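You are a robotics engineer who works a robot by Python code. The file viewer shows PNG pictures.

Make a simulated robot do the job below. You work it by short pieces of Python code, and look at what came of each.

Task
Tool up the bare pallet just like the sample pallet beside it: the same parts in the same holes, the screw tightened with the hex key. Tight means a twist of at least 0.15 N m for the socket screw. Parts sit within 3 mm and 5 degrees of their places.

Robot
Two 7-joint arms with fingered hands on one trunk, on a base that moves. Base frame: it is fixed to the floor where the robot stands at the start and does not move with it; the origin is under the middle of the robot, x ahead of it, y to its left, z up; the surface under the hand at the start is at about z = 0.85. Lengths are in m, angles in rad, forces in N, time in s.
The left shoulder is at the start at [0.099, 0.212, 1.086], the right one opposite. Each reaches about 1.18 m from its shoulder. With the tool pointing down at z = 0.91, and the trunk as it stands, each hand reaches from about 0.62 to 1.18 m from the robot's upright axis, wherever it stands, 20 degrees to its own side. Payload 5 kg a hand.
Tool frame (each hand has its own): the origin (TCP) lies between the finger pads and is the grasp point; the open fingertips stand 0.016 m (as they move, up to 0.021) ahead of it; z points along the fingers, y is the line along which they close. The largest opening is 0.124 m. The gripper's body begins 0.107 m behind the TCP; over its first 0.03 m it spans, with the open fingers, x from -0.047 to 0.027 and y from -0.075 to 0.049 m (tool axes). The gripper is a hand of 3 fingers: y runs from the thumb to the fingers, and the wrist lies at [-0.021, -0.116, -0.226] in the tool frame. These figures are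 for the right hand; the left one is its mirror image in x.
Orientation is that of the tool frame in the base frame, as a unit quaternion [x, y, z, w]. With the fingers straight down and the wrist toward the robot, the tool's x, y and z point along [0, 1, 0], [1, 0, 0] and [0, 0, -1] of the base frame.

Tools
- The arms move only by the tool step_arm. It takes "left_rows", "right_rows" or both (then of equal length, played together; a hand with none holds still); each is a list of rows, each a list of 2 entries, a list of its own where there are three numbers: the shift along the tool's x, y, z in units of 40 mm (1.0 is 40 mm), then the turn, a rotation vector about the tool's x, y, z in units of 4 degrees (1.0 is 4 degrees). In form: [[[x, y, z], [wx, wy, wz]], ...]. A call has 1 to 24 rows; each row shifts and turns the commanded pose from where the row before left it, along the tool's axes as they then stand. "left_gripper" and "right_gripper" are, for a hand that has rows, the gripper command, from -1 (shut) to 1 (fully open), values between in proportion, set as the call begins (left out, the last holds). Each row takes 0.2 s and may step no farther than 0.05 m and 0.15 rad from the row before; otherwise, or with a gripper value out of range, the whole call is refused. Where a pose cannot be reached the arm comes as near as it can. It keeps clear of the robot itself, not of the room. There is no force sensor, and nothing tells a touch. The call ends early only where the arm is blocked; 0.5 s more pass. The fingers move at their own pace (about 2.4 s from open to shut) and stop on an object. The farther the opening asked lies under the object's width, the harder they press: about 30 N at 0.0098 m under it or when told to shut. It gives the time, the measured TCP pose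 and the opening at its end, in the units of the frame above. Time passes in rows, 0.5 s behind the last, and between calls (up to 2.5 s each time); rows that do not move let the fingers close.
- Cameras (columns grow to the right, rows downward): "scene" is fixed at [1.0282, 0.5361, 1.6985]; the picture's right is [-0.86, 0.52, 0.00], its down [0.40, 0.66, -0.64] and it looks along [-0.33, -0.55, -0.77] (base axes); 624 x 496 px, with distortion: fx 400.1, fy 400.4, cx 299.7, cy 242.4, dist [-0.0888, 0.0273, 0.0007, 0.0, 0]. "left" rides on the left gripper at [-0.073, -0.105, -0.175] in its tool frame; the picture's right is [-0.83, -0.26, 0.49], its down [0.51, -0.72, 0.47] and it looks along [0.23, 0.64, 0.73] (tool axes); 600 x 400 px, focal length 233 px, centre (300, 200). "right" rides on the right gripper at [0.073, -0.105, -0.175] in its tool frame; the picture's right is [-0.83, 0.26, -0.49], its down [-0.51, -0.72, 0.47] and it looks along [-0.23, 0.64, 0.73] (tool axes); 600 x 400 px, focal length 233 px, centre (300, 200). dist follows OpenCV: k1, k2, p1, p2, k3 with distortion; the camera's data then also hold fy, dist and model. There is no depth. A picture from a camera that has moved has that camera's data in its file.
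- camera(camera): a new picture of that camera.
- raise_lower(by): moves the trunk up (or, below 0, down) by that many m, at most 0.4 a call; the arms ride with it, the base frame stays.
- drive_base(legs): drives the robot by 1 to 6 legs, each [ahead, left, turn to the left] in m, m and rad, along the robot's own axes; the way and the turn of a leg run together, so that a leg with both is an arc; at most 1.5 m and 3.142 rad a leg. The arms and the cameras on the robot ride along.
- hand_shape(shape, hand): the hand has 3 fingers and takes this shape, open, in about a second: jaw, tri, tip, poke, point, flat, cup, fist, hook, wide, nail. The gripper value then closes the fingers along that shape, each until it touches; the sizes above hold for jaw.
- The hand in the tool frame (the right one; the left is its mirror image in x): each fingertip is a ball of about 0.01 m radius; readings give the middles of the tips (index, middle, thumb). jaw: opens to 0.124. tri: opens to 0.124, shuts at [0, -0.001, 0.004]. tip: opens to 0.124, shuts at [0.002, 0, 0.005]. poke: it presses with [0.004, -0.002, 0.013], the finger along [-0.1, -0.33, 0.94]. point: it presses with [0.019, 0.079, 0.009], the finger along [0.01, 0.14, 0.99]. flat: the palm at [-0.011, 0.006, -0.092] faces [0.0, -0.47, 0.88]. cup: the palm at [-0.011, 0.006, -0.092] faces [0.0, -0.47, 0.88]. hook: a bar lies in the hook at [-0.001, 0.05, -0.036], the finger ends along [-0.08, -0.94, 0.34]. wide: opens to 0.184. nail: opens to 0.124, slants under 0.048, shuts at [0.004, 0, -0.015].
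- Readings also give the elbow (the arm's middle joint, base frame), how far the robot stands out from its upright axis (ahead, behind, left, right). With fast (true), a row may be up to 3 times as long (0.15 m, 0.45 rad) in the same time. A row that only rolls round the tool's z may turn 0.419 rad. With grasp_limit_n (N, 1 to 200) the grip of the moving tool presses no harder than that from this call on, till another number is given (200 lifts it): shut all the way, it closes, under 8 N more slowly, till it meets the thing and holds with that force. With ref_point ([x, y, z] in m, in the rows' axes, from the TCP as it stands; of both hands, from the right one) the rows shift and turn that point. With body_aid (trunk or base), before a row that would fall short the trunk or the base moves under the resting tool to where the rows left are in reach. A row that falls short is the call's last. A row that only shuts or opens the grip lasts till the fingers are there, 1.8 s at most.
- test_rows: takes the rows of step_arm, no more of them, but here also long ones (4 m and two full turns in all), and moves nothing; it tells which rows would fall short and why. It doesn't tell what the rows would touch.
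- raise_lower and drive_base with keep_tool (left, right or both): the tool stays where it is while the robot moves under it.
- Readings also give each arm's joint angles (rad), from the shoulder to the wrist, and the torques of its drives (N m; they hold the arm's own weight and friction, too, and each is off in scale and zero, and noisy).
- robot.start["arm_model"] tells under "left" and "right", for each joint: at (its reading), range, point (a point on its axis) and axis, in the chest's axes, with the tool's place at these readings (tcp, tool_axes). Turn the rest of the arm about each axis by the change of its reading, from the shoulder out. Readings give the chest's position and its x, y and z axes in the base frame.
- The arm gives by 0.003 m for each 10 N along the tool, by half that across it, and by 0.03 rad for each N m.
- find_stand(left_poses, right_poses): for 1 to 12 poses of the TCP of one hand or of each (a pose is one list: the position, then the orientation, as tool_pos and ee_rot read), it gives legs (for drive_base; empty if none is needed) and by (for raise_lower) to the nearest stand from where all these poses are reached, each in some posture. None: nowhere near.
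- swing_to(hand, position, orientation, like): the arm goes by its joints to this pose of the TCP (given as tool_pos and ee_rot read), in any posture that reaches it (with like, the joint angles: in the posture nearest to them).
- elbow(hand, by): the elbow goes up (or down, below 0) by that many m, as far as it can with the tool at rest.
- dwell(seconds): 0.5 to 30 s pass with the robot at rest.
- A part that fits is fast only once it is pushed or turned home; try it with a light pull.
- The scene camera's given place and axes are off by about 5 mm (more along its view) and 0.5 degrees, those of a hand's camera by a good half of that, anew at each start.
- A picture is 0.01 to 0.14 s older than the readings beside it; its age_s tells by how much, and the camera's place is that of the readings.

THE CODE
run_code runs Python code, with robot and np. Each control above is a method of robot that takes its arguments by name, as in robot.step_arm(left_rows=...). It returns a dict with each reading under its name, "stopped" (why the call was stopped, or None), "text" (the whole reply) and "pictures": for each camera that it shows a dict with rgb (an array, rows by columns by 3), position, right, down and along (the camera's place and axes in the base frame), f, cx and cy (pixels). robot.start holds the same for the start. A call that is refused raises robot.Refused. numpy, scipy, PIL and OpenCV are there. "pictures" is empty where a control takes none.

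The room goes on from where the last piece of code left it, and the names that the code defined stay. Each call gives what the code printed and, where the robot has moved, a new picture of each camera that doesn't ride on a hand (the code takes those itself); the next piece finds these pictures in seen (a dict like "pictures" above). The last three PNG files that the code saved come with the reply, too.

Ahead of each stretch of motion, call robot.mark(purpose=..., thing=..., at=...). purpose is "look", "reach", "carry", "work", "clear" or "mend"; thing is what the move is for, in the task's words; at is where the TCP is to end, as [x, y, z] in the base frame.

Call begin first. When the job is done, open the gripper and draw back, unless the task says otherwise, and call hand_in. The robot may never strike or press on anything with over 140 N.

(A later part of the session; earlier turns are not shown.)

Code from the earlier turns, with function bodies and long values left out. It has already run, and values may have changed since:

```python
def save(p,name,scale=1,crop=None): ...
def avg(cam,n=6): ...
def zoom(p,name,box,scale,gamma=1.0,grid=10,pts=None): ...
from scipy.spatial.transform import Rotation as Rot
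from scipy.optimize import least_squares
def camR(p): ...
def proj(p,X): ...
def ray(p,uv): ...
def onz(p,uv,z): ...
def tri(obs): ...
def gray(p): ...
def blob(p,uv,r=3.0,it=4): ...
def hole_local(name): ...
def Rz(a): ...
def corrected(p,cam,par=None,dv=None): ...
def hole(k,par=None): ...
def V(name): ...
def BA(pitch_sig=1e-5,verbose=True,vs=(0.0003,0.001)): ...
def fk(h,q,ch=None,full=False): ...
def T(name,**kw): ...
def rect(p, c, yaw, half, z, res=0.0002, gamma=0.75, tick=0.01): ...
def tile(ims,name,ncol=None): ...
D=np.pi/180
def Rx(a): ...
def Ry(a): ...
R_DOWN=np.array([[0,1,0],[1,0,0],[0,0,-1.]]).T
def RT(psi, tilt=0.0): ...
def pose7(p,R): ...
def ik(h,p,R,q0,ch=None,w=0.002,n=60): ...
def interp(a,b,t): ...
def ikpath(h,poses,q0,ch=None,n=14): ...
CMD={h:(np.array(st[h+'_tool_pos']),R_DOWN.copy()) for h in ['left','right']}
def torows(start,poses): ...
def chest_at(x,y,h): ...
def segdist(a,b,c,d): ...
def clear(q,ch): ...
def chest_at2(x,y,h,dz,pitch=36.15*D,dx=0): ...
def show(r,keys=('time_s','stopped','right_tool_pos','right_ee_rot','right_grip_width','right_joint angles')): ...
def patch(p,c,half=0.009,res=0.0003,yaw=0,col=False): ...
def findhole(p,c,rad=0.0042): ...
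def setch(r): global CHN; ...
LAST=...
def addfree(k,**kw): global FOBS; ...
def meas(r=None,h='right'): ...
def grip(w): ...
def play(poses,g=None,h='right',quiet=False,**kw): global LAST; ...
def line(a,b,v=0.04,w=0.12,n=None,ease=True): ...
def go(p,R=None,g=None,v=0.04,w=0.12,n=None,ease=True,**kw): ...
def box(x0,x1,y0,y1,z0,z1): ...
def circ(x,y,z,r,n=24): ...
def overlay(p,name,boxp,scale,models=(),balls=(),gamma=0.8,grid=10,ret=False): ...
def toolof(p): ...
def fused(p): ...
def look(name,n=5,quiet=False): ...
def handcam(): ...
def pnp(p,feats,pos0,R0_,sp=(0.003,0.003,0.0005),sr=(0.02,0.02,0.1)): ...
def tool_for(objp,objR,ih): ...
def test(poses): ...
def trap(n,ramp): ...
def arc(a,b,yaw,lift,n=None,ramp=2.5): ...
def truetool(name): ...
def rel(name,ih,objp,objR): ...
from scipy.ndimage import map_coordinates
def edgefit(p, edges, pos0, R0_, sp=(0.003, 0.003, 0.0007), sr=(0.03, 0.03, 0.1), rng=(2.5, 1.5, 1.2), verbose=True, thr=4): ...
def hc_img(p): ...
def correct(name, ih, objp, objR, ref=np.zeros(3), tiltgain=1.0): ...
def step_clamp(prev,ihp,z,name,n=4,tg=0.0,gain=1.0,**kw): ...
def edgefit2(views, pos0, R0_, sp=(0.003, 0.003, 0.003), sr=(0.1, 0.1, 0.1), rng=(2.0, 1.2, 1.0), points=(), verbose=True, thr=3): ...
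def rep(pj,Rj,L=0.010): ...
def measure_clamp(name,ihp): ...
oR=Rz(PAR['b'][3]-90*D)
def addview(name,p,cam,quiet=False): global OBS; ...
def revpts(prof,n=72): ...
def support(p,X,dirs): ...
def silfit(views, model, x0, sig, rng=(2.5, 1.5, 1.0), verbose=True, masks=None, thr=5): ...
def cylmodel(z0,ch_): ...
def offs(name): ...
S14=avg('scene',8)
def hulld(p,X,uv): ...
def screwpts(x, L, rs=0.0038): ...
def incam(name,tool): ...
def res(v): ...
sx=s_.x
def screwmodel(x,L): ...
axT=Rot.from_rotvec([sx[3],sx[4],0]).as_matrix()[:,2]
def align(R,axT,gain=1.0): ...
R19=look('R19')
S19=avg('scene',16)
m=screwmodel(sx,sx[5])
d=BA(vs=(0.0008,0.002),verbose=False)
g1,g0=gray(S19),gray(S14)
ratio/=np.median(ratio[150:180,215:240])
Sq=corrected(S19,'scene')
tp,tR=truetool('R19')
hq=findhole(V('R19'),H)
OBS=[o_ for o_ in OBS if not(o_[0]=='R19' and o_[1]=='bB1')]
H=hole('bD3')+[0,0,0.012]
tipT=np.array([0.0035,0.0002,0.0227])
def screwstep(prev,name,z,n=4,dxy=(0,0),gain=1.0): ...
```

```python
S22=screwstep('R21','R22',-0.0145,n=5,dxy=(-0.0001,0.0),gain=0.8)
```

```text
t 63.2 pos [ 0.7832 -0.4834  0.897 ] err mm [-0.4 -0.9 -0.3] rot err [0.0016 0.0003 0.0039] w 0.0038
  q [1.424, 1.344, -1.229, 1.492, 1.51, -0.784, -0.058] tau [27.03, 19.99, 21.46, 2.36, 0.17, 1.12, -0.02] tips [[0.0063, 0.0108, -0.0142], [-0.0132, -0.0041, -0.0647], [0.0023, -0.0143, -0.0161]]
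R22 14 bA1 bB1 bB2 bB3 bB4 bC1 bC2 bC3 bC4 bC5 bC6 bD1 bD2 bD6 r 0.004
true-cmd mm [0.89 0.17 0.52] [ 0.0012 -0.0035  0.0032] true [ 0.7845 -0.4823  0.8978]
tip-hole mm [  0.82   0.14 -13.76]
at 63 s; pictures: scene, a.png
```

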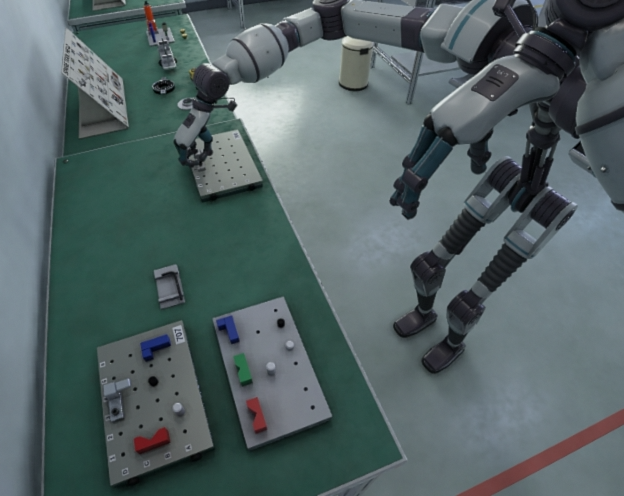

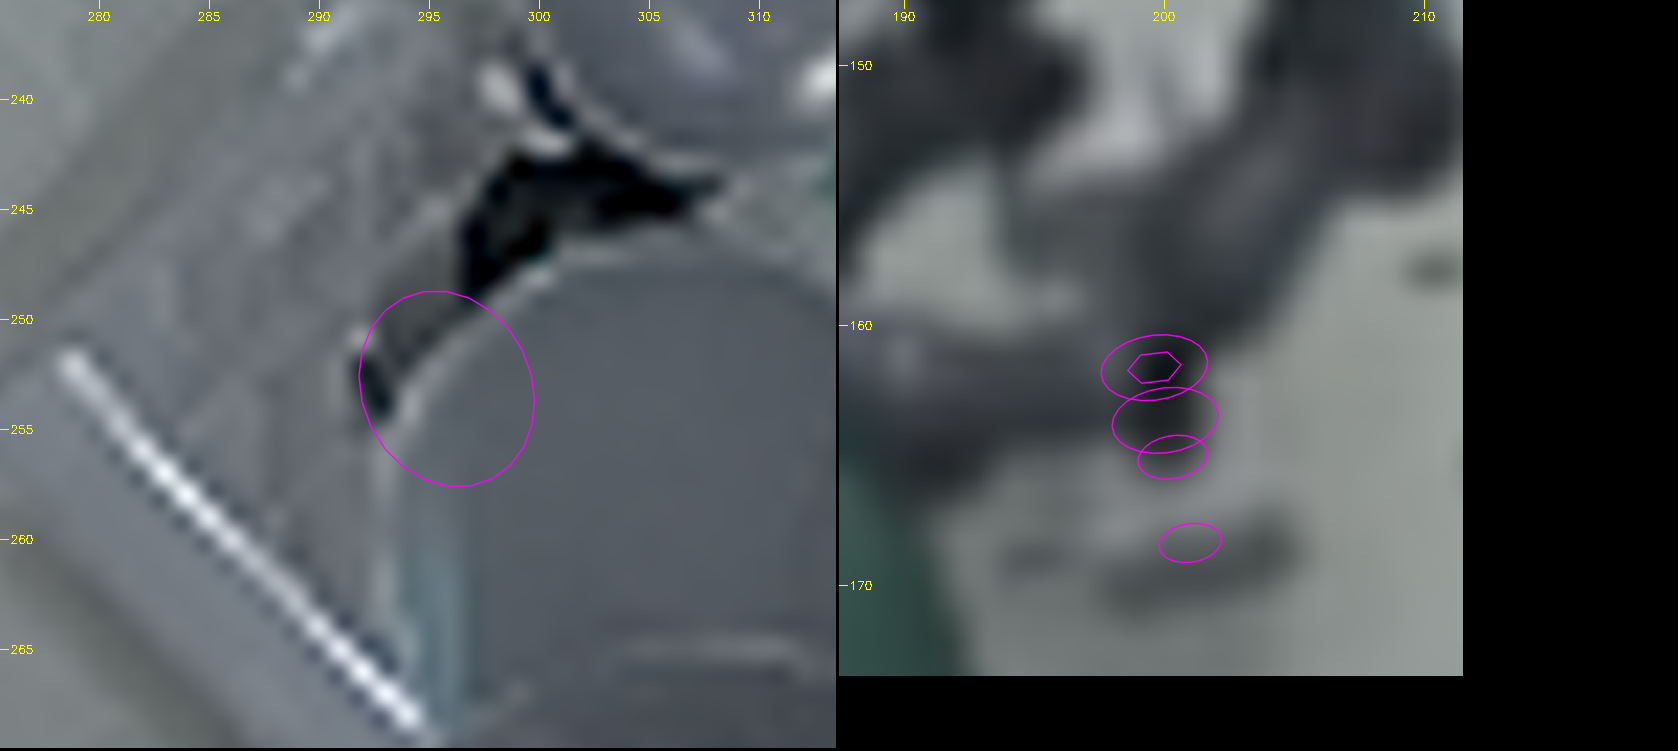

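```python
def about(c0,ctr,ang,dz=0.,dxy=(0,0)):
    R=Rz(ang); return (ctr+R@(c0[0]-ctr)+[dxy[0],dxy[1],dz],R@c0[1])
robot.mark(purpose='work',thing='socket screw',at=[float(x) for x in CMD['right'][0]+[0,0,-0.004]])
c0=CMD['right']; ctr=H.copy()
path=[about(c0,ctr,0,-0.0015,(-0.0003,0)),about(c0,ctr,-3*D,-0.003,(-0.0004,0))]+[about(c0,ctr,-(3+47*u)*D,-0.003-0.0012*u,(-0.0004,0)) for u in trap(9,2)]
r=play(path)
R23=look('R23'); BA(vs=(0.0008,0.002),verbose=False); offs('R23'); S23=avg('scene',12)
def headm(gap): return (np.array(circ(0,0,gap,6.4)+circ(0,0,gap+8,6.4))/1000,H,np.eye(3))
tile([overlay(V('R23'),'',(276,226,324,274),16,[headm(0)],gamma=0.6,grid=5,ret=True),overlay(corrected(S23,'scene'),'',(188,148,212,174),26,[headm(0)],gamma=0.7,ret=True)],'a.png')
```

```text
t 65.7 pos [ 0.781  -0.4831  0.8934] err mm [ 1.1 -0.6  0.3] rot err [-0.0027 -0.0081 -0.001 ] w 0.0039
  q [1.48, 1.321, -1.304, 1.66, 0.871, -1.1, 1.227] tau [26.52, 14.63, 19.91, 3.1, -0.18, 0.54, -0.07] tips [[0.0063, 0.0108, -0.0142], [-0.0131, -0.0029, -0.069], [0.0038, -0.015, -0.0166]]
R23 10 bA5 bA6 bB2 bB3 bB4 bB5 bB6 bC2 bD1 bD2 r 0.004
true-cmd mm [ 1.05 -0.87  1.23] [-0.0016 -0.0077 -0.    ] true [ 0.781  -0.4834  0.8943]
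at 66 s; pictures: scene, a.png
```

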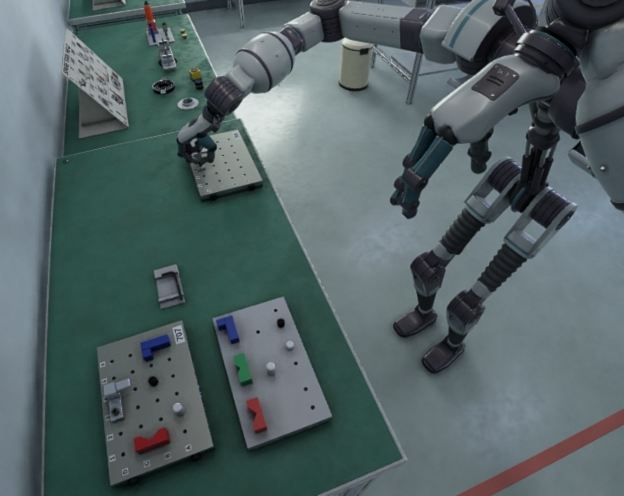

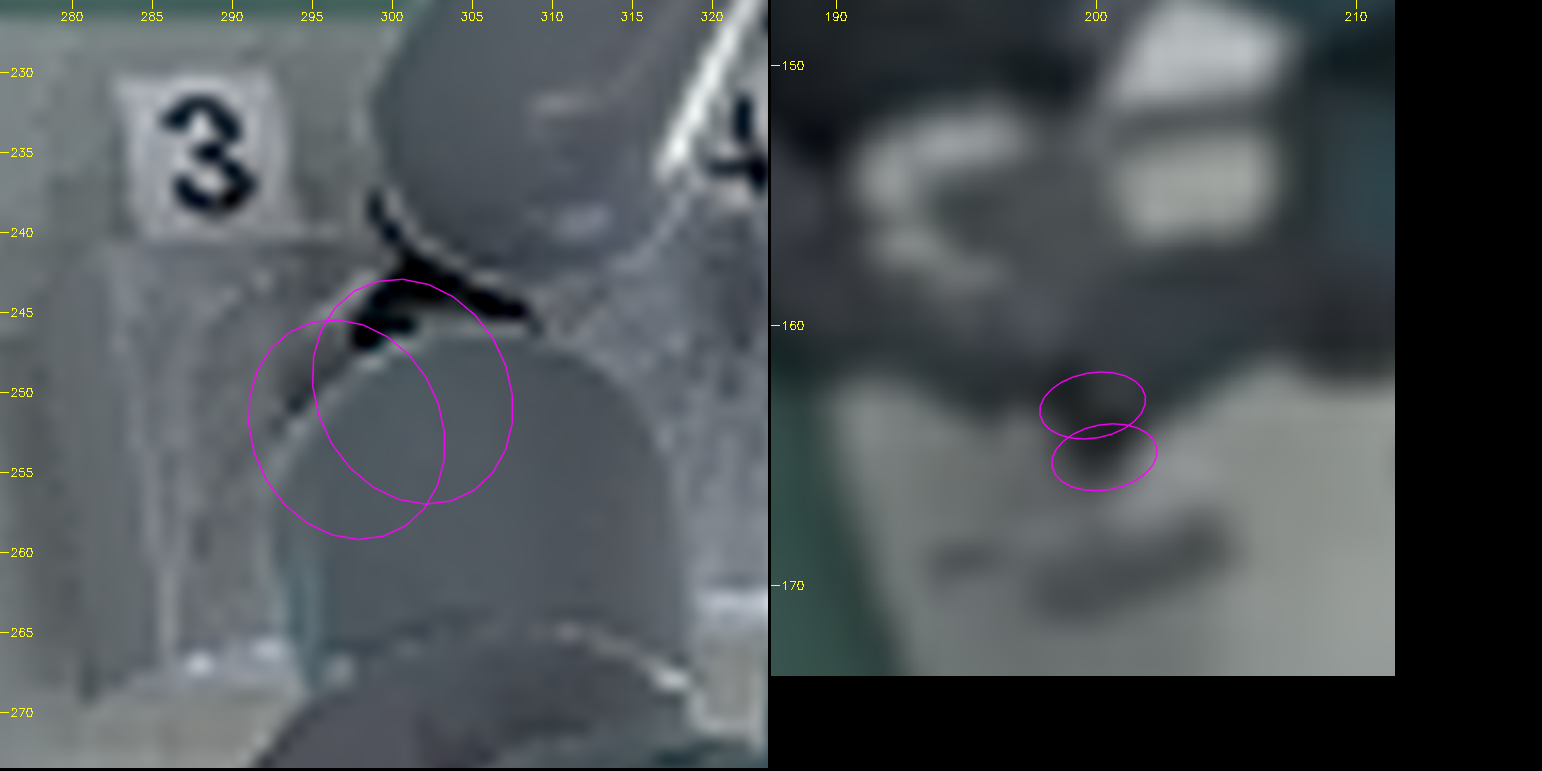

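```python
robot.mark(purpose='clear',thing='socket screw',at=[float(x) for x in CMD['right'][0]+[0,0,0.045]])
c0=CMD['right']
r=play([c0]*3+line(c0,(c0[0]+[0,0,0.045],c0[1]),n=6),g=grip(0.026))
R24=look('R24',8); BA(vs=(0.0008,0.002),verbose=False); offs('R24'); S24=avg('scene',12)
H=hole('bD3')+[0,0,0.012]
tile([overlay(V('R24'),'',(266,240,304,278),22,[headm(0)],gamma=0.6,grid=5,ret=True),overlay(corrected(S24,'scene'),'',(188,148,212,174),26,[headm(0)],gamma=0.7,ret=True)],'a.png')
save(R24,'r.png',2)
```

```text
t 69.0 pos [ 0.7814 -0.4836  0.939 ] err mm [ 1.5 -1.1  0.9] rot err [-0.0007 -0.0029  0.0054] w 0.027
  q [1.517, 1.34, -1.26, 1.688, 0.911, -1.168, 1.182] tau [26.97, 15.12, 21.78, 2.42, -0.9, 0.53, -0.03] tips [[0.0045, 0.0237, -0.0148], [-0.0127, -0.003, -0.0572], [0.0032, -0.0242, -0.0161]]
R24 11 bA4 bA5 bA6 bB1 bB2 bB3 bB4 bC1 bC2 bD1 bD2 r 0.0039
true-cmd mm [ 1.36 -0.26  1.  ] [-0.0019 -0.0035  0.0033] true [ 0.7813 -0.4828  0.9391]
at 69 s; pictures: scene, a.png, r.png
```

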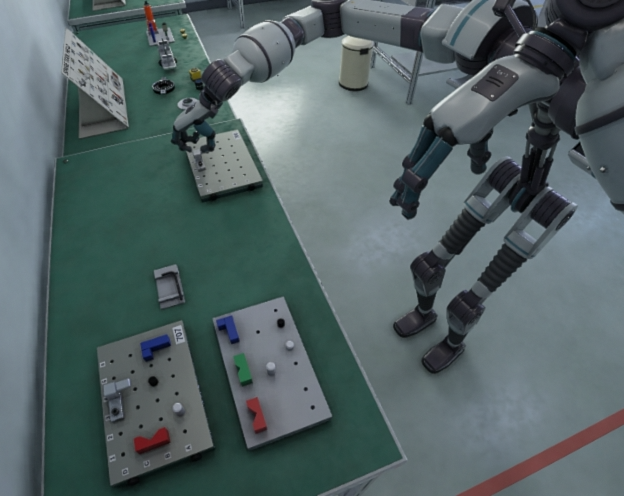

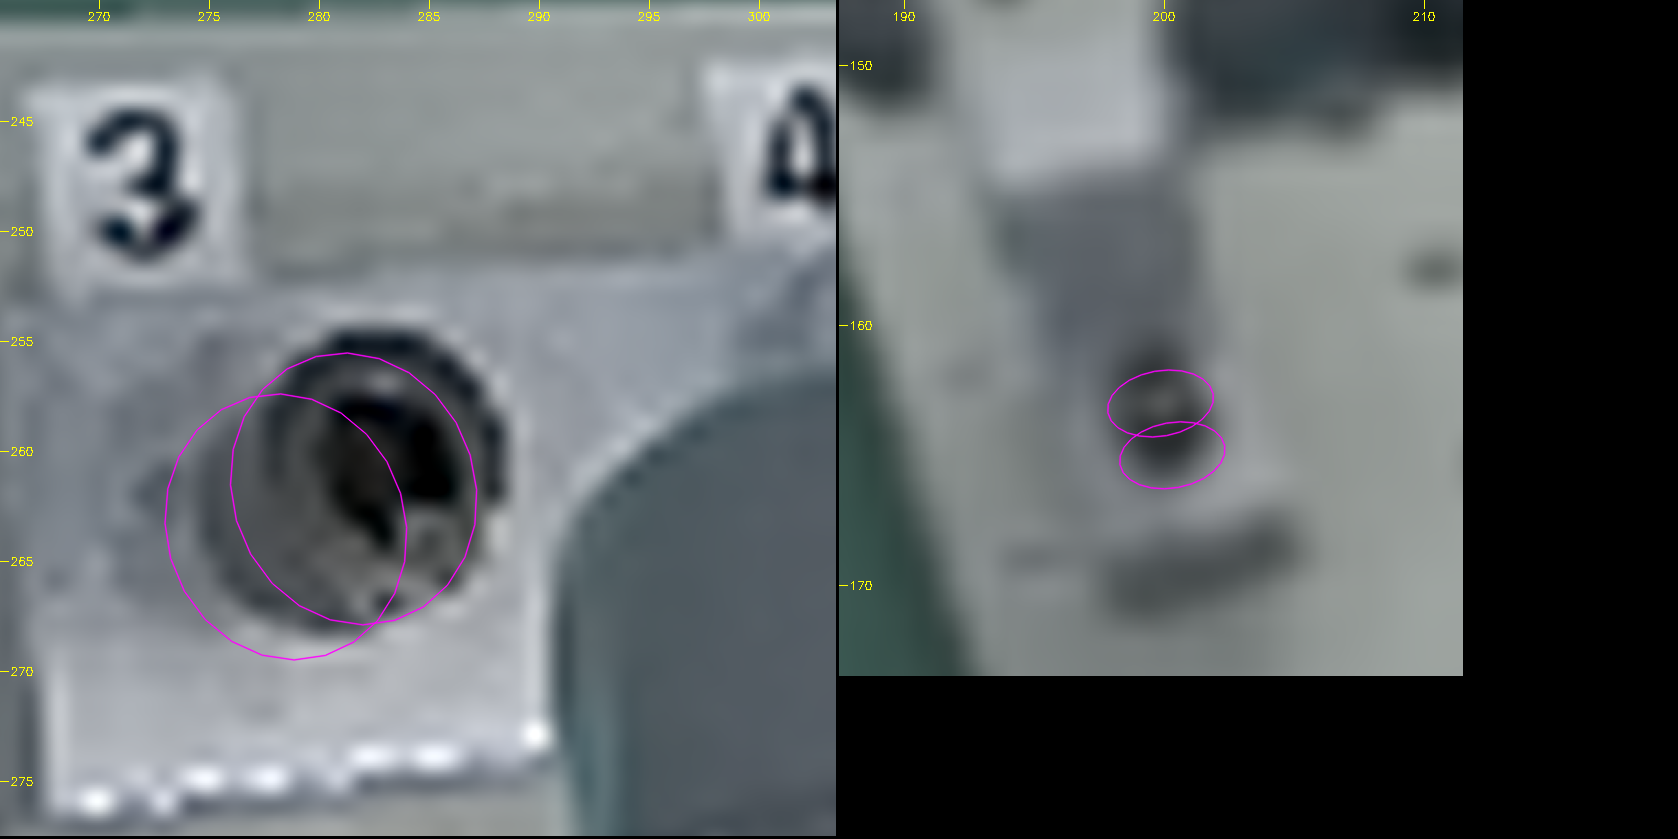

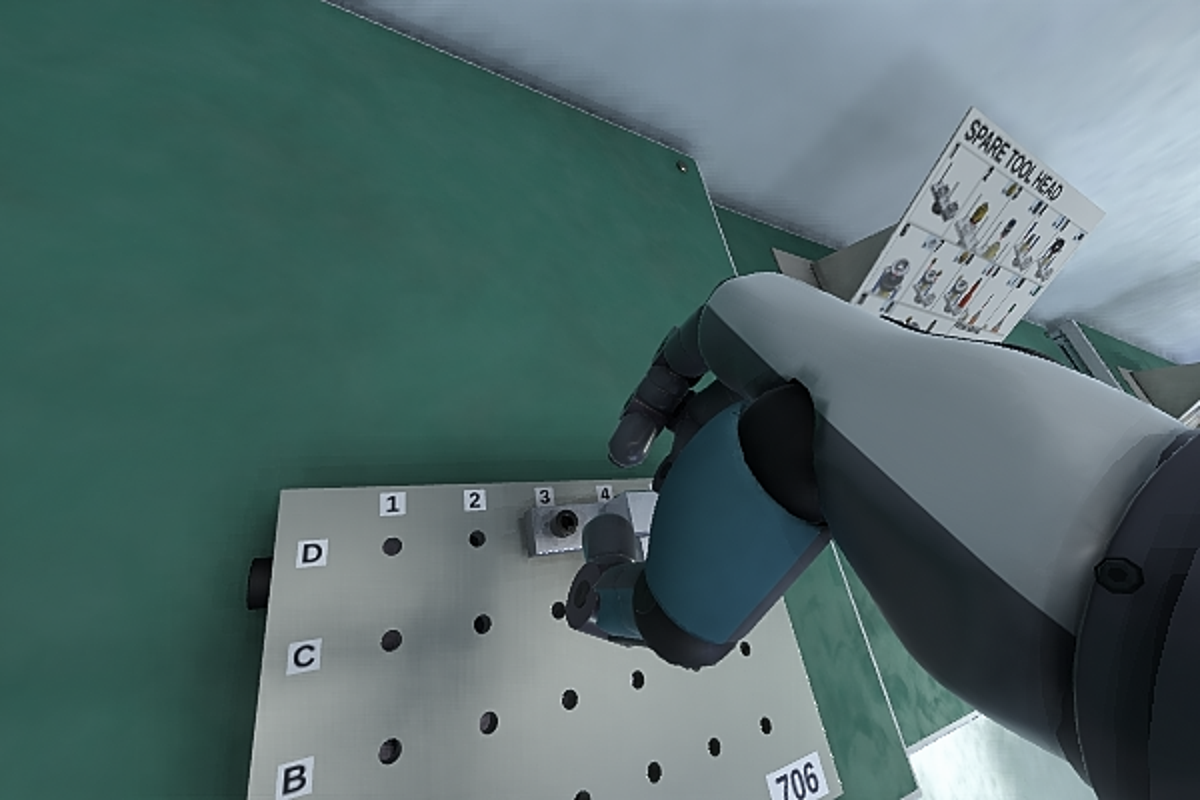

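```python
def headmodel(x): return revpts([(x[3],0),(x[3],0.0075),(x[3]-0.0005,0.008)])+[x[0],x[1],x[2]]
x24=silfit([V('R24')],headmodel,[H[0],H[1],H[2]+0.003,0.0064],[0.0002,0.0002,0.004,0.0002]); print('gap',(x24[:3]-H)*1000)
Hs=hole('sD3')+[0,0,0.012]
xs_=silfit([V('R13'),V('R14'),V('S0')],headmodel,[Hs[0],Hs[1],Hs[2],0.0064],[0.0002,0.0002,0.004,0.0002]); print('sample gap',(xs_[:3]-Hs)*1000)
pj,Rj=edgefit2([(V('R24'),[((-12,-12,12),(8,-12,12)),((-14,10,12),(-14,-10,12)),((-12,12,12),(20,12,12)),((-14,10,0),(-14,-10,0)),((-12,-12,0),(8,-12,0))],0.6,1.0)],hole('bD3'),oR,sp=(0.003,0.003,1e-5),sr=(1e-4,1e-4,0.1),rng=(1.5,1.0,1.0)); rep(pj,Rj)
tile([rect(V('R24'),x24[:2],0,0.010,x24[2]+0.008,res=0.00003,gamma=g_,tick=0.003) for g_ in (0.7,0.4)],'a.png')
tile([overlay(V('R19'),'',(135,0,215,45),12,gamma=0.6,ret=True)],'b.png')
```

```text
fit [ 0.782  -0.4791  0.8933  0.0064] sd [0.0001 0.0002 0.0005 0.0001] rms [0.23]
gap [0.12   0.0191 4.1785]
 fit [1.2145 0.146  0.889  0.0063] sd [0.0002 0.0001 0.0002 0.0001] rms [0.26, 0.21, 0.13]
sample gap [ 0.0112  0.1177 -0.1322]
 d mm [ 0.09 -0.14 -0.  ] deg [ 0.  -0.   0.3] sd [0.14 0.1  0.01] [0.01 0.01 0.56]
  ok 89/112 [-0.08, -0.08, 0.07, 0.53, 0.33]
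origin [-0.15 -0.07 -0.  ] deg [-0.  -0.   0.3] dowel root [ 0.09 -0.11  0.  ] tip [  0.09  -0.11 -10.  ]
at 69 s; pictures: a.png, b.png
```

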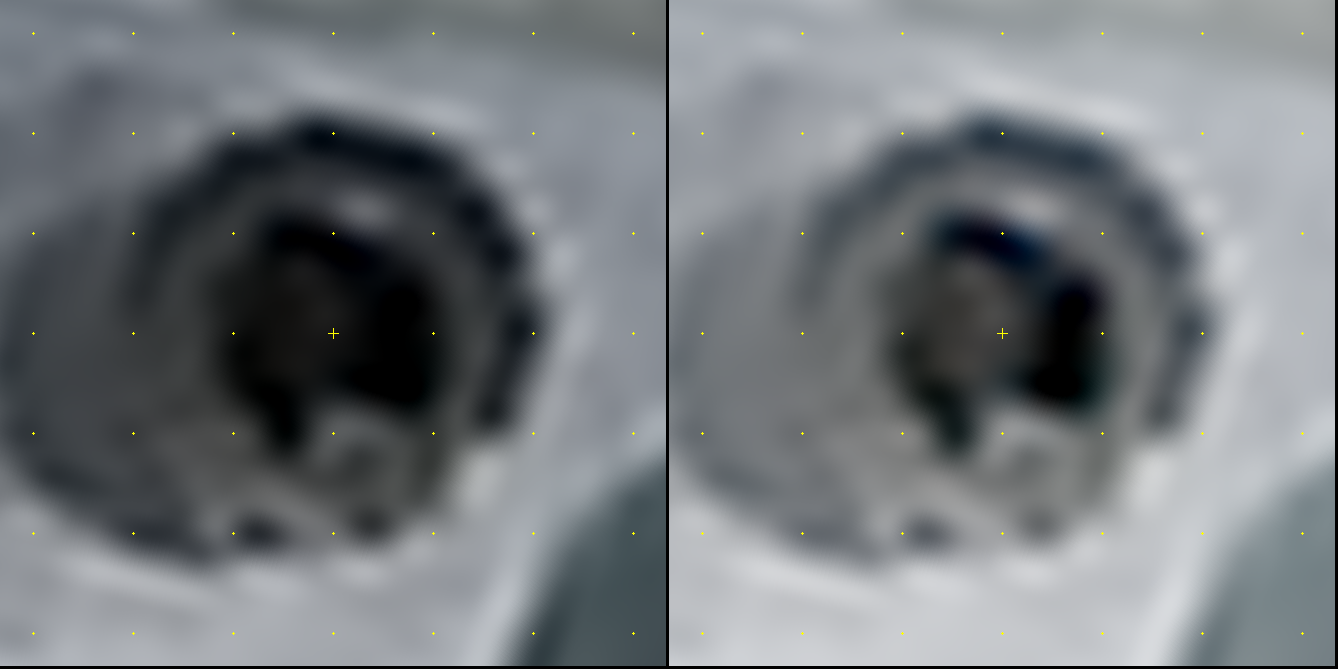

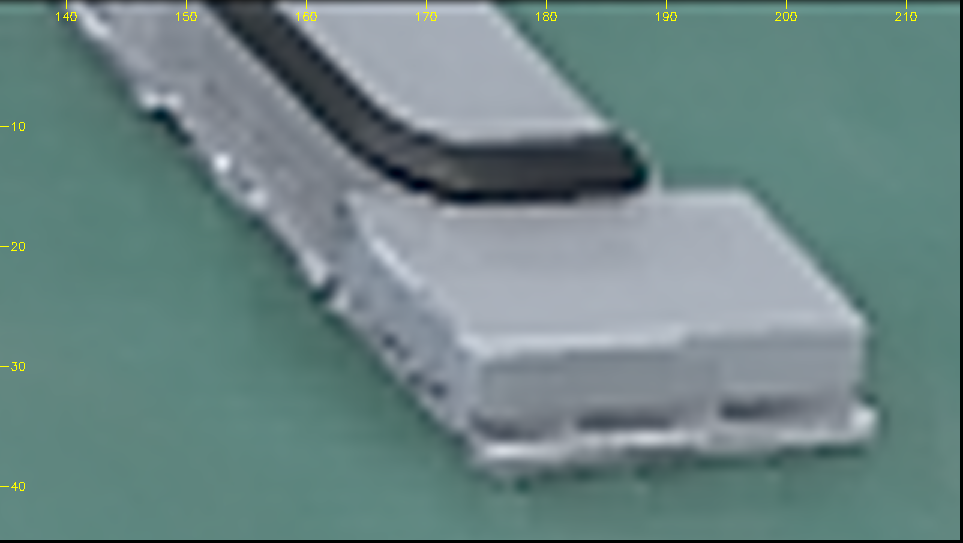

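```python
# key frame: origin where the legs' axes meet, x along the long leg, y along the short leg
def keyline(Ll,Ls,rb,n=5):
    a_=np.linspace(0,np.pi/2,n)
    return np.r_[[[Ll,0,0]],np.c_[rb-rb*np.sin(a_),rb-rb*np.cos(a_),0*a_],[[0,Ls,0]]]
def hexring(c,t,af):
    t=t/np.linalg.norm(t); n_=np.array([0,0,1.]); s_=np.cross(n_,t); a_=np.arange(6)*np.pi/3; rr=af/np.sqrt(3)
    return c+rr*(np.cos(a_)[:,None]*s_+np.sin(a_)[:,None]*n_)
def keyE(Ll=0.09,Ls=0.032,rb=0.008,af=0.006):
    C=keyline(Ll,Ls,rb); a_=np.linspace(0,np.pi/2,5); T_=np.r_[[[-1,0,0]],np.c_[-np.cos(a_),np.sin(a_),0*a_],[[0,1,0]]].astype(float)
    return np.array([hexring(c,t,af) for c,t in zip(C,T_)])
def keywire(**kw):
    G=keyE(**kw); E=[(G[i,j],G[i+1,j]) for i in range(len(G)-1) for j in range(6)]+[(G[i,j],G[i,(j+1)%6]) for i in (0,-1) for j in range(6)]
    return np.array(E)
def keyfit(views,pos0,R0_,dims0=(0.09,0.032,0.008,0.006),sp=0.004,sr=(0.1,0.1,0.1),sd_=(1e-6,)*4,rng=(2.5,1.5,1.0),masks=None,verbose=True,thr=8):
    x=np.zeros(10); sig=np.r_[np.ones(3)*sp,sr,sd_]
    def G(x):
        R=R0_@Rot.from_rotvec(x[3:6]).as_matrix(); dd=np.array(dims0)+x[6:]; g=keyE(*dd); return g@R.T+pos0+R0_@x[:3]
    samp=[(0,t) for t in np.linspace(0.03,0.97,45)]+[(i,0.5) for i in range(1,5)]+[(5,t) for t in np.linspace(0.05,0.9,13)]
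    I=np.array([s_[0] for s_ in samp]); Tt=np.array([s_[1] for s_ in samp])[:,None,None]
    def rings(g): return np.concatenate([g[I]*(1-Tt)+g[I+1]*Tt]*2+[g[[0]]]*3+[g[[-1]]]*3)
    for rg in rng:
        g=G(x); ms=[]
        for vi,p in enumerate(views):
            u=proj(p,rings(g).reshape(-1,3)).reshape(-1,6,2); cen=proj(p,g.mean(1)); t=np.diff(cen,axis=0); t/=np.linalg.norm(t,axis=1)[:,None]
            n1=np.c_[-t[I,1],t[I,0]]; nn=np.r_[n1,-n1,[-t[0]]*3,[t[-1]]*3]
            s_=(u*nn[:,None]).sum(2); c=u.mean(1); q=c+nn*(s_.max(1)-(c*nn).sum(1))[:,None]
            A=255*(np.clip(np.asarray(p['rgb'],float).mean(2),0,255)/255)**0.9; o=np.arange(-rg-0.5,rg+0.51,0.1); Q=q[:,None]+o[None,:,None]*nn[:,None]
            prof=map_coordinates(A,[Q[...,1],Q[...,0]],order=3,mode='nearest'); gg=prof[:,10:]-prof[:,:-10]; oo=o[5:-5]; j=gg.argmax(1); gm=gg.max(1)
            ok=(j>0)&(j<len(oo)-1)&(gm>thr)&(q[:,0]>2)&(q[:,1]>2)&(q[:,0]<A.shape[1]-3)&(q[:,1]<A.shape[0]-3)
            if masks and masks[vi]: ok&=masks[vi](q,rings(keyE(*dims0)).mean(1))
            ms.append((p,nn,(q*nn).sum(1)+oo[j],np.clip(gm/25,0,1)*ok,ok))
        def errs(x):
            rr=rings(G(x)).reshape(-1,3)
            return [((proj(p,rr).reshape(-1,6,2)*nn[:,None]).sum(2).max(1)-t) for p,nn,t,w,ok in ms]
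        s_=least_squares(lambda x:np.concatenate([e*m_[3]/0.5 for e,m_ in zip(errs(x),ms)]+[x/sig]),x,x_scale=np.maximum(sig,1e-4),loss='soft_l1',f_scale=0.8); x=s_.x
    sd=np.sqrt(np.diag(np.linalg.pinv(s_.jac.T@s_.jac)))
    if verbose: print(' d mm',(x[:3]*1000).round(2),'deg',(x[3:6]/D).round(2),'dims',((np.array(dims0)+x[6:])*1000).round(2),'sd',(sd[:3]*1000).round(2),(sd[3:6]/D).round(2),[(int(m_[4].sum()),round(float(np.sqrt(np.mean(e[m_[4]]**2))),2)) for e,m_ in zip(errs(x),ms)])
    return pos0+R0_@x[:3],R0_@Rot.from_rotvec(x[3:6]).as_matrix(),np.array(dims0)+x[6:]
kE=T('key long end',S0=(180.8,299.3),R0=(202,78.2),L0=(371.5,109.8)); kC=T('key corner',S0=(173.8,271.6),R0=(233.5,104),L0=(405,91.5))
ka=np.arctan2(*(kE-kC)[1::-1]); KR=Rz(ka)@np.diag([1,-1,-1.])
kv=['R13','R19','R0','R1','S0','L0']
kp,KR,KD=keyfit([V(n) for n in kv],np.r_[kC[:2],0.866],KR,sr=(0.05,0.02,0.05),sd_=(0.004,0.003,0.003,0.0007),masks=[lambda q,c:(c[:,1]<0.008)&(c[:,0]<0.08)]+[None]*5)
print(kp,KR,np.arctan2(KR[1,0],KR[0,0])/D)
KW=keywire(Ll=KD[0],Ls=KD[1],rb=KD[2],af=KD[3])
tile([overlay(V('R13'),'',(378,260,452,338),8,[(KW,kp,KR)],gamma=0.7,ret=True),overlay(V('R19'),'',(135,0,215,45),10,[(KW,kp,KR)],gamma=0.6,ret=True),overlay(V('S0'),'',(145,255,195,315),10,[(KW,kp,KR)],gamma=0.6,ret=True),overlay(V('R0'),'',(192,70,262,122),11,[(KW,kp,KR)],gamma=0.6,ret=True)],'a.png',2)
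for nm,kw in [('block inner near',dict(R19=(163,15.8),R13=(434.6,318.8))),('block inner far',dict(R19=(196.3,15.2),S0=(154.5,277.8),R0=(244.5,97.5))),('block outer near',dict(R19=(173.3,28.8),R13=(446.3,330.3),S0=(176.3,263.5))),('base near',dict(S0=(184.8,301.8),R0=(200,83.3),L0=(374,114.3),R13=(388.6,280.4))),('rib far',dict(S0=(157.7,298.3),R0=(224,80),L0=(374,95.5))),('rib near',dict(R13=(402.3,285.3),R0=(209,86)))]:
    X=T(nm,**kw); print('   in key frame',(KR.T@(X-kp)*1000).round(1))
```

```text
key long end [ 1.0067 -0.053   0.8659] 0.1
key corner [ 0.9936 -0.143   0.865 ] 0.36
 d mm [-0.53 -0.03  0.01] deg [-0.11  0.1  -0.43] dims [90.94 31.72  8.72  5.55] sd [0.15 0.25 0.22] [0.71 0.26 0.27] [(85, 0.2), (53, 0.15), (130, 0.14), (129, 0.19), (125, 0.19), (126, 0.22)]
[ 0.9935 -0.1436  0.866 ] [[ 0.137   0.9906  0.0021]
 [ 0.9906 -0.137   0.0014]
 [ 0.0017  0.0019 -1.    ]] 82.12334970816141
block inner near [ 0.985  -0.1411  0.863 ] 0.34
   in key frame [ 1.3 -8.8  3. ]
block inner far [ 1.0432 -0.1511  0.8628] 0.05
   in key frame [-0.6 50.2  3.3]
block outer near [ 0.9791 -0.1652  0.8632] 0.52
   in key frame [-23.5 -11.3   2.7]
base near [ 1.0005 -0.0528  0.8524] 0.99
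   in key frame [90.8 -5.5 13.7]
rib far [ 1.0555 -0.086   0.8633] 0.35
   in key frame [65.5 53.6  2.9]
rib near [ 1.002  -0.074   0.8604] 0.45
   in key frame [70.1 -1.1  5.7]
at 69 s; pictures: a.png
```

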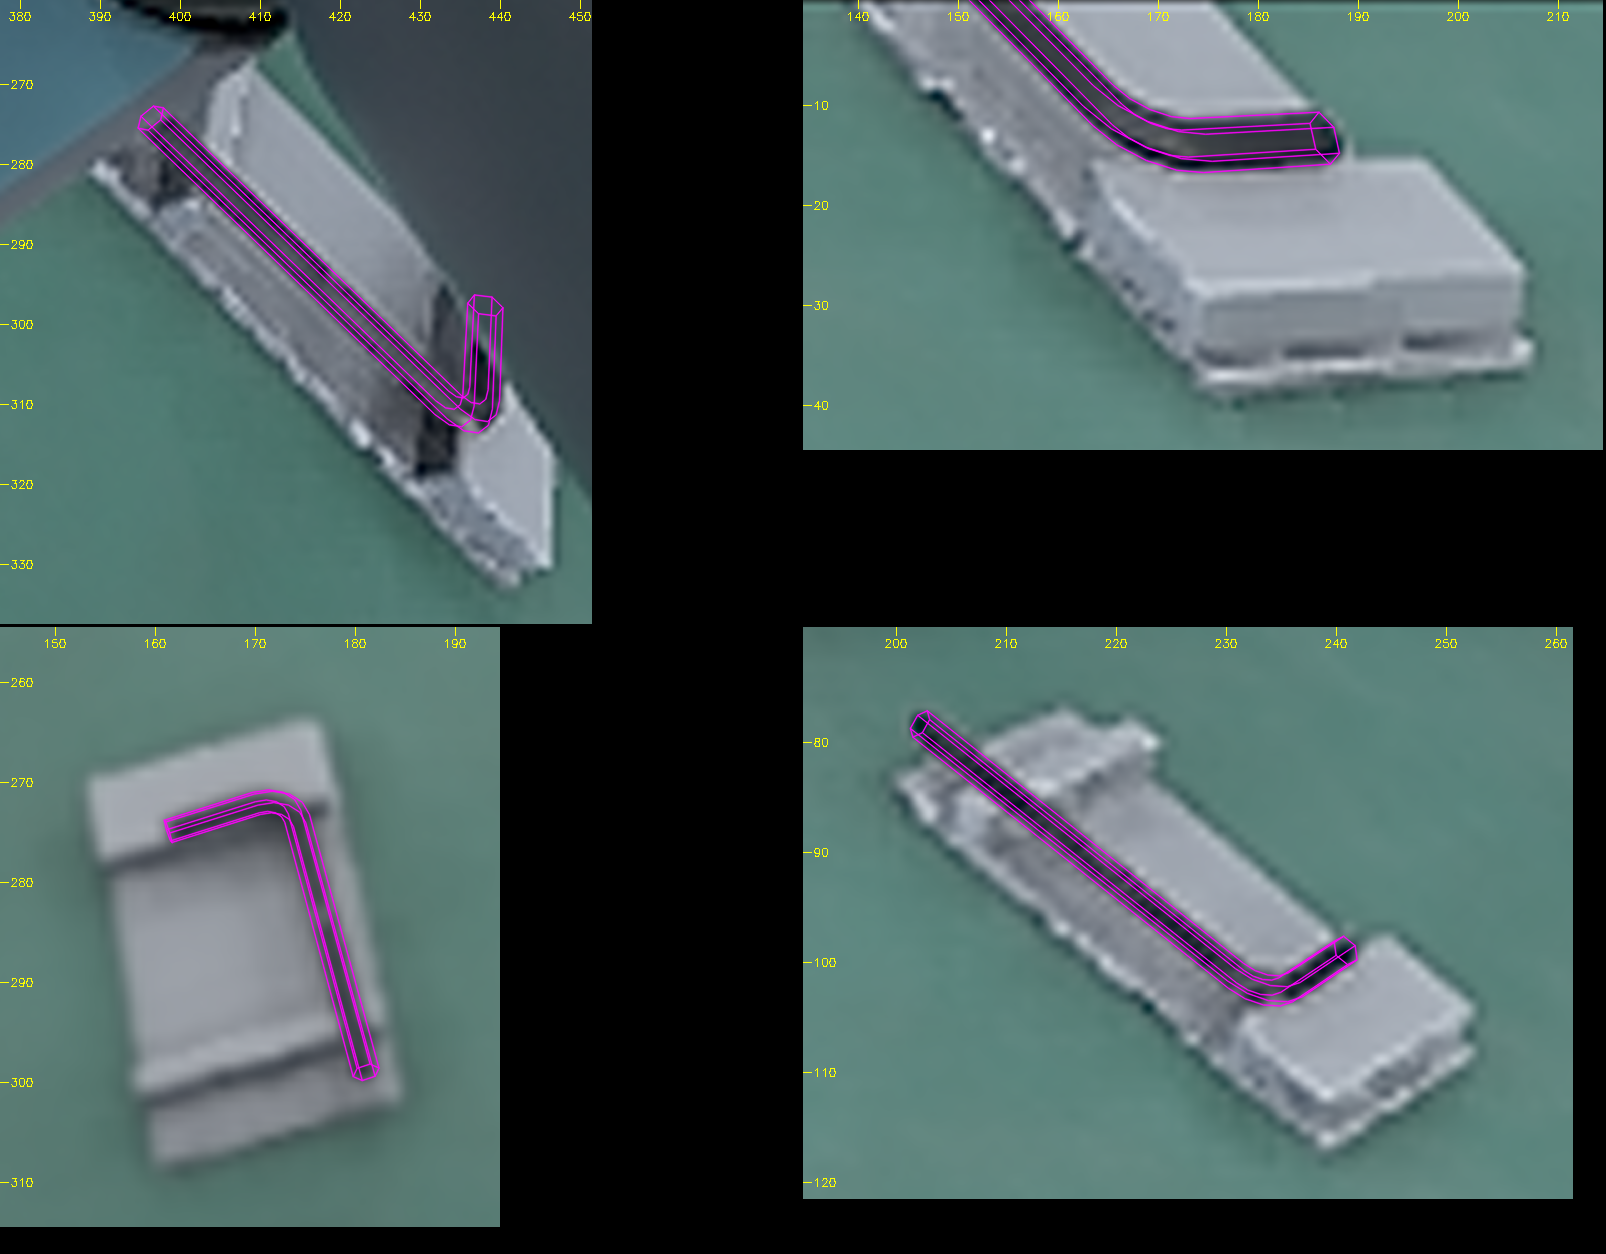

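```python
setch(LAST); KD=np.array([0.0905,0.032,0.0088,0.0058]); KW=keywire(Ll=KD[0],Ls=KD[1],rb=KD[2],af=KD[3]); kp0,KR0=kp.copy(),KR.copy()
kh=np.arctan2(KR[1,0],KR[0,0]); dL=0.050
RLp=RT(kh-90*D,8*D); gL=np.array([-0.002,0,0.004])  # pinch point in the left tool
pLp=kp+KR[:,0]*dL-RLp@gL
ihL=(RLp.T@(kp-pLp),RLp.T@KR); print(pLp,ihL)
def keyup(hS): # long leg down, short leg toward heading hS
    y=np.array([np.cos(hS),np.sin(hS),0]); x=np.array([0,0,-1.]); return np.c_[x,y,np.cross(x,y)]
ihR=(np.array([0.0112,0,0.004]),np.c_[[0,0,1.],[-1,0,0],[0,-1,0]])
qL=np.array(LAST['left_joint angles']); qR=np.array(LAST['right_joint angles'])
CMD['left']=(np.array([0.6472,0.2843,1.3372]),R_DOWN.copy())
o_=ikpath('left',[interp(CMD['left'],(pLp,RLp),t) for t in np.linspace(0,1,12)],qL,CHN,n=22); qLp=o_[-1][0]; print('left pick',qLp.round(2),max(e for q,e in o_))
for kpos in [(0.85,-0.2,1.0),(0.9,-0.2,0.98),(0.85,-0.25,1.0)]:
  for hS in [-10,10,30]:
    Lh=tool_for(np.array(kpos),keyup(hS*D),ihL); Rh=tool_for(np.array(kpos),keyup(hS*D),ihR)
    o_=ikpath('left',[interp((pLp,RLp),Lh,t) for t in np.linspace(0,1,8)],qLp,CHN,n=22)
    o2=ikpath('right',[interp(CMD['right'],Rh,t) for t in np.linspace(0,1,10)],qR,CHN,n=22)
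    print(kpos,hS,'L',o_[-1][0].round(2),round(max(e for q,e in o_),3),'R',o2[-1][0].round(2),round(max(e for q,e in o2),3))
top=H+[0,0,0.008+0.002-0.004+0.0905]
for sgn in [1,-1]:
    q=qR
    for psi in range(0,sgn*211,sgn*20):
        q,e=ik('right',*tool_for(top,keyup((psi-90)*D),ihR),q,CHN,n=50); print(psi,q.round(2),round(e,4))
        if e>0.01: break
```

```text
[ 1.0001 -0.092   0.87  ] (array([-0.052 , -0.    ,  0.0041]), array([[ 1.    , -0.    ,  0.0017],
       [ 0.0002,  0.9905, -0.1373],
       [-0.0017,  0.1373,  0.9905]]))
left pick [ 1.67 -0.01 -1.5   0.96  0.59 -0.99  1.09] 3.825270930103852e-16
(0.85, -0.2, 1.0) -10 L [ 1.17  0.17 -1.12  1.32  0.93 -0.01  1.38] 0.0 R [ 1.59  0.89 -1.06  1.33  1.84 -1.38 -1.05] 0.0
(0.85, -0.2, 1.0) 10 L [ 0.79 -0.11 -0.67  1.45 -0.2  -0.26  1.92] 0.0 R [ 1.65  0.8  -1.1   1.18  1.91 -1.59 -1.39] 0.0
(0.85, -0.2, 1.0) 30 L [ 0.69 -0.25 -0.67  1.44 -1.1  -0.5   2.6 ] 0.0 R [ 1.73  0.71 -1.2   1.05  1.95 -1.78 -1.71] 0.0
(0.9, -0.2, 0.98) -10 L [ 1.45  0.16 -1.56  1.11  1.32  0.29  1.39] 0.0 R [ 1.62  0.77 -1.06  1.11  1.81 -1.41 -1.15] 0.0
(0.9, -0.2, 0.98) 10 L [ 0.87 -0.13 -0.64  1.27 -0.12 -0.16  1.86] 0.0 R [ 1.69  0.67 -1.11  0.93  1.87 -1.63 -1.5 ] 0.0
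(0.9, -0.2, 0.98) 30 L [ 0.76 -0.3  -0.57  1.28 -1.22 -0.4   2.71] 0.0 R [ 1.76  0.57 -1.21  0.76  1.89 -1.82 -1.85] 0.0
(0.85, -0.25, 1.0) -10 L [ 1.16  0.06 -1.1   1.24  0.83 -0.02  1.43] 0.0 R [ 1.59  0.92 -1.04  1.26  1.86 -1.42 -1.14] 0.0
(0.85, -0.25, 1.0) 10 L [ 0.8  -0.2  -0.67  1.36 -0.32 -0.24  1.98] 0.0 R [ 1.66  0.82 -1.09  1.11  1.92 -1.64 -1.47] 0.0
(0.85, -0.25, 1.0) 30 L [ 0.76 -0.28 -0.76  1.33 -1.19 -0.58  2.75] 0.0 R [ 1.74  0.74 -1.21  0.99  1.95 -1.82 -1.79] 0.0
0 [ 1.51  1.42 -1.18  1.62  1.35 -0.87  0.25] 0.0
20 [ 1.46  1.38 -1.1   1.5   1.68 -0.91 -0.33] 0.0
40 [ 1.41  1.3  -0.97  1.34  1.87 -1.1  -0.8 ] 0.0
60 [ 1.42  1.19 -0.88  1.18  1.91 -1.37 -1.17] 0.0
80 [ 1.52  1.08 -0.95  1.01  1.93 -1.61 -1.51] 0.0
100 [ 1.68  1.   -1.14  0.87  1.96 -1.8  -1.84] 0.0
120 [ 1.8   0.93 -1.38  0.77  1.98 -1.93 -2.18] 0.0
140 [ 1.91  0.88 -1.62  0.75  1.98 -2.01 -2.51] 0.001
160 [ 2.    0.86 -1.83  0.82  1.95 -2.01 -2.82] 0.0062
180 [ 2.03  0.88 -1.87  0.96  1.79 -2.01 -3.  ] 0.0244
0 [ 1.51  1.42 -1.18  1.62  1.35 -0.87  0.25] 0.0
-20 [ 1.48  1.42 -1.15  1.71  1.06 -1.01  0.77] 0.0
-40 [ 1.48  1.37 -1.14  1.75  0.88 -1.24  1.17] 0.0
-60 [ 1.52  1.3  -1.17  1.74  0.81 -1.5   1.5 ] 0.0
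-80 [ 1.64  1.23 -1.29  1.69  0.83 -1.72  1.8 ] 0.0
-100 [ 1.82  1.15 -1.5   1.58  0.96 -1.86  2.12] 0.0
-120 [ 1.98  1.06 -1.72  1.45  1.18 -1.93  2.43] 0.0
-140 [ 2.07  0.98 -1.88  1.29  1.43 -1.96  2.7 ] 0.0
-160 [ 2.12  0.91 -1.99  1.12  1.67 -1.97  2.95] 0.0
-180 [ 2.26  0.78 -2.41  0.96  2.12 -1.85  3.  ] 0.0389
at 69 s; pictures: none, as the robot has not moved
```

```python
def keyslant(hS,g): 
    y=np.array([np.cos(hS),np.sin(hS),0]); l=np.array([-np.sin(hS),np.cos(hS),0]); x=l*np.cos(g)+np.array([0,0,-1.])*np.sin(g); return np.c_[x,y,np.cross(x,y)]
for kpos in [(0.9,-0.18,0.99),(0.85,-0.15,1.0)]:
  for hS in [-25,-8]:
   for g in [45,60,75,90]:
    K=keyslant(hS*D,g*D); Lh=tool_for(np.array(kpos),K,ihL); Rh=tool_for(np.array(kpos),K,ihR)
    o_=ikpath('left',[interp((pLp,RLp),Lh,t) for t in np.linspace(0,1,6)],qLp,CHN,n=20)
    o2=ikpath('right',[interp(CMD['right'],Rh,t) for t in np.linspace(0,1,8)],qR,CHN,n=20)
    print(kpos,hS,g,'L',o_[-1][0].round(2),round(max(e for q,e in o_),3),'R',o2[-1][0].round(2),round(max(e for q,e in o2),3))
pre=(pLp+[0,0,0.045],RLp)
print(robot.test_rows(left_rows=torows(CMD['left'],[pre,(pLp,RLp)]))['text'])
```

```text
(0.9, -0.18, 0.99) -25 45 L [ 1.48  0.19 -1.16  1.22  1.24 -0.63  0.69] 0.0 R [ 1.11  0.77 -0.46  1.21  2.22 -1.11 -1.35] 0.0
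(0.9, -0.18, 0.99) -25 60 L [ 1.38  0.16 -1.06  1.14  1.54 -0.54  0.46] 0.0 R [ 1.31  0.88 -0.77  1.27  2.13 -1.05 -1.19] 0.0
(0.9, -0.18, 0.99) -25 75 L [ 1.25  0.08 -0.88  1.04  1.81 -0.57  0.19] 0.0 R [ 1.48  0.89 -0.97  1.29  1.94 -1.1  -0.99] 0.0
(0.9, -0.18, 0.99) -25 90 L [ 1.15 -0.04 -0.67  0.93  1.99 -0.67 -0.01] 0.0 R [ 1.62  0.84 -1.1   1.27  1.75 -1.23 -0.82] 0.0
(0.9, -0.18, 0.99) -8 45 L [ 1.41  0.22 -1.16  1.43  0.6  -0.73  1.39] 0.0 R [ 1.31  0.64 -0.5   0.86  2.2  -1.53 -1.49] 0.0
(0.9, -0.18, 0.99) -8 60 L [ 1.3   0.21 -1.09  1.38  0.66 -0.5   1.4 ] 0.0 R [ 1.41  0.73 -0.74  0.98  2.14 -1.44 -1.4 ] 0.0
(0.9, -0.18, 0.99) -8 75 L [ 1.24  0.19 -1.08  1.3   0.81 -0.23  1.37] 0.0 R [ 1.54  0.76 -0.93  1.07  2.   -1.4  -1.28] 0.0
(0.9, -0.18, 0.99) -8 90 L [ 1.3   0.18 -1.29  1.19  1.09  0.13  1.39] 0.0 R [ 1.65  0.75 -1.09  1.12  1.84 -1.41 -1.15] 0.0
(0.85, -0.15, 1.0) -25 45 L [ 1.45  0.31 -1.18  1.44  1.12 -0.65  0.87] 0.0 R [ 1.01  0.86 -0.47  1.44  2.26 -0.98 -1.29] 0.0
(0.85, -0.15, 1.0) -25 60 L [ 1.35  0.3  -1.12  1.38  1.42 -0.51  0.68] 0.0 R [ 1.26  0.99 -0.82  1.49  2.16 -0.92 -1.11] 0.0
(0.85, -0.15, 1.0) -25 75 L [ 1.22  0.23 -0.97  1.3   1.75 -0.49  0.38] 0.0 R [ 1.46  0.98 -1.01  1.5   1.94 -1.01 -0.87] 0.0
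(0.85, -0.15, 1.0) -25 90 L [ 1.07  0.1  -0.76  1.2   1.95 -0.58  0.15] 0.0 R [ 1.6   0.92 -1.12  1.49  1.73 -1.18 -0.68] 0.0
(0.85, -0.15, 1.0) -8 45 L [ 1.36  0.31 -1.15  1.63  0.55 -0.81  1.46] 0.0 R [ 1.17  0.73 -0.49  1.17  2.26 -1.39 -1.4 ] 0.0
(0.85, -0.15, 1.0) -8 60 L [ 1.24  0.31 -1.07  1.59  0.57 -0.57  1.5 ] 0.0 R [ 1.33  0.83 -0.75  1.25  2.18 -1.31 -1.3 ] 0.0
(0.85, -0.15, 1.0) -8 75 L [ 1.14  0.28 -1.02  1.51  0.65 -0.32  1.49] 0.0 R [ 1.49  0.87 -0.95  1.32  2.03 -1.3  -1.16] 0.0
(0.85, -0.15, 1.0) -8 90 L [ 1.11  0.24 -1.06  1.41  0.81 -0.04  1.47] 0.0 R [ 1.62  0.85 -1.11  1.36  1.84 -1.35 -1.01] 0.0
every row is in reach
left fingertips at the last pose, as now bent (base frame): [[1.069, -0.111, 0.877], [1.072, -0.086, 0.876], [0.929, -0.083, 0.859]]
at 69 s; pictures: scene
```

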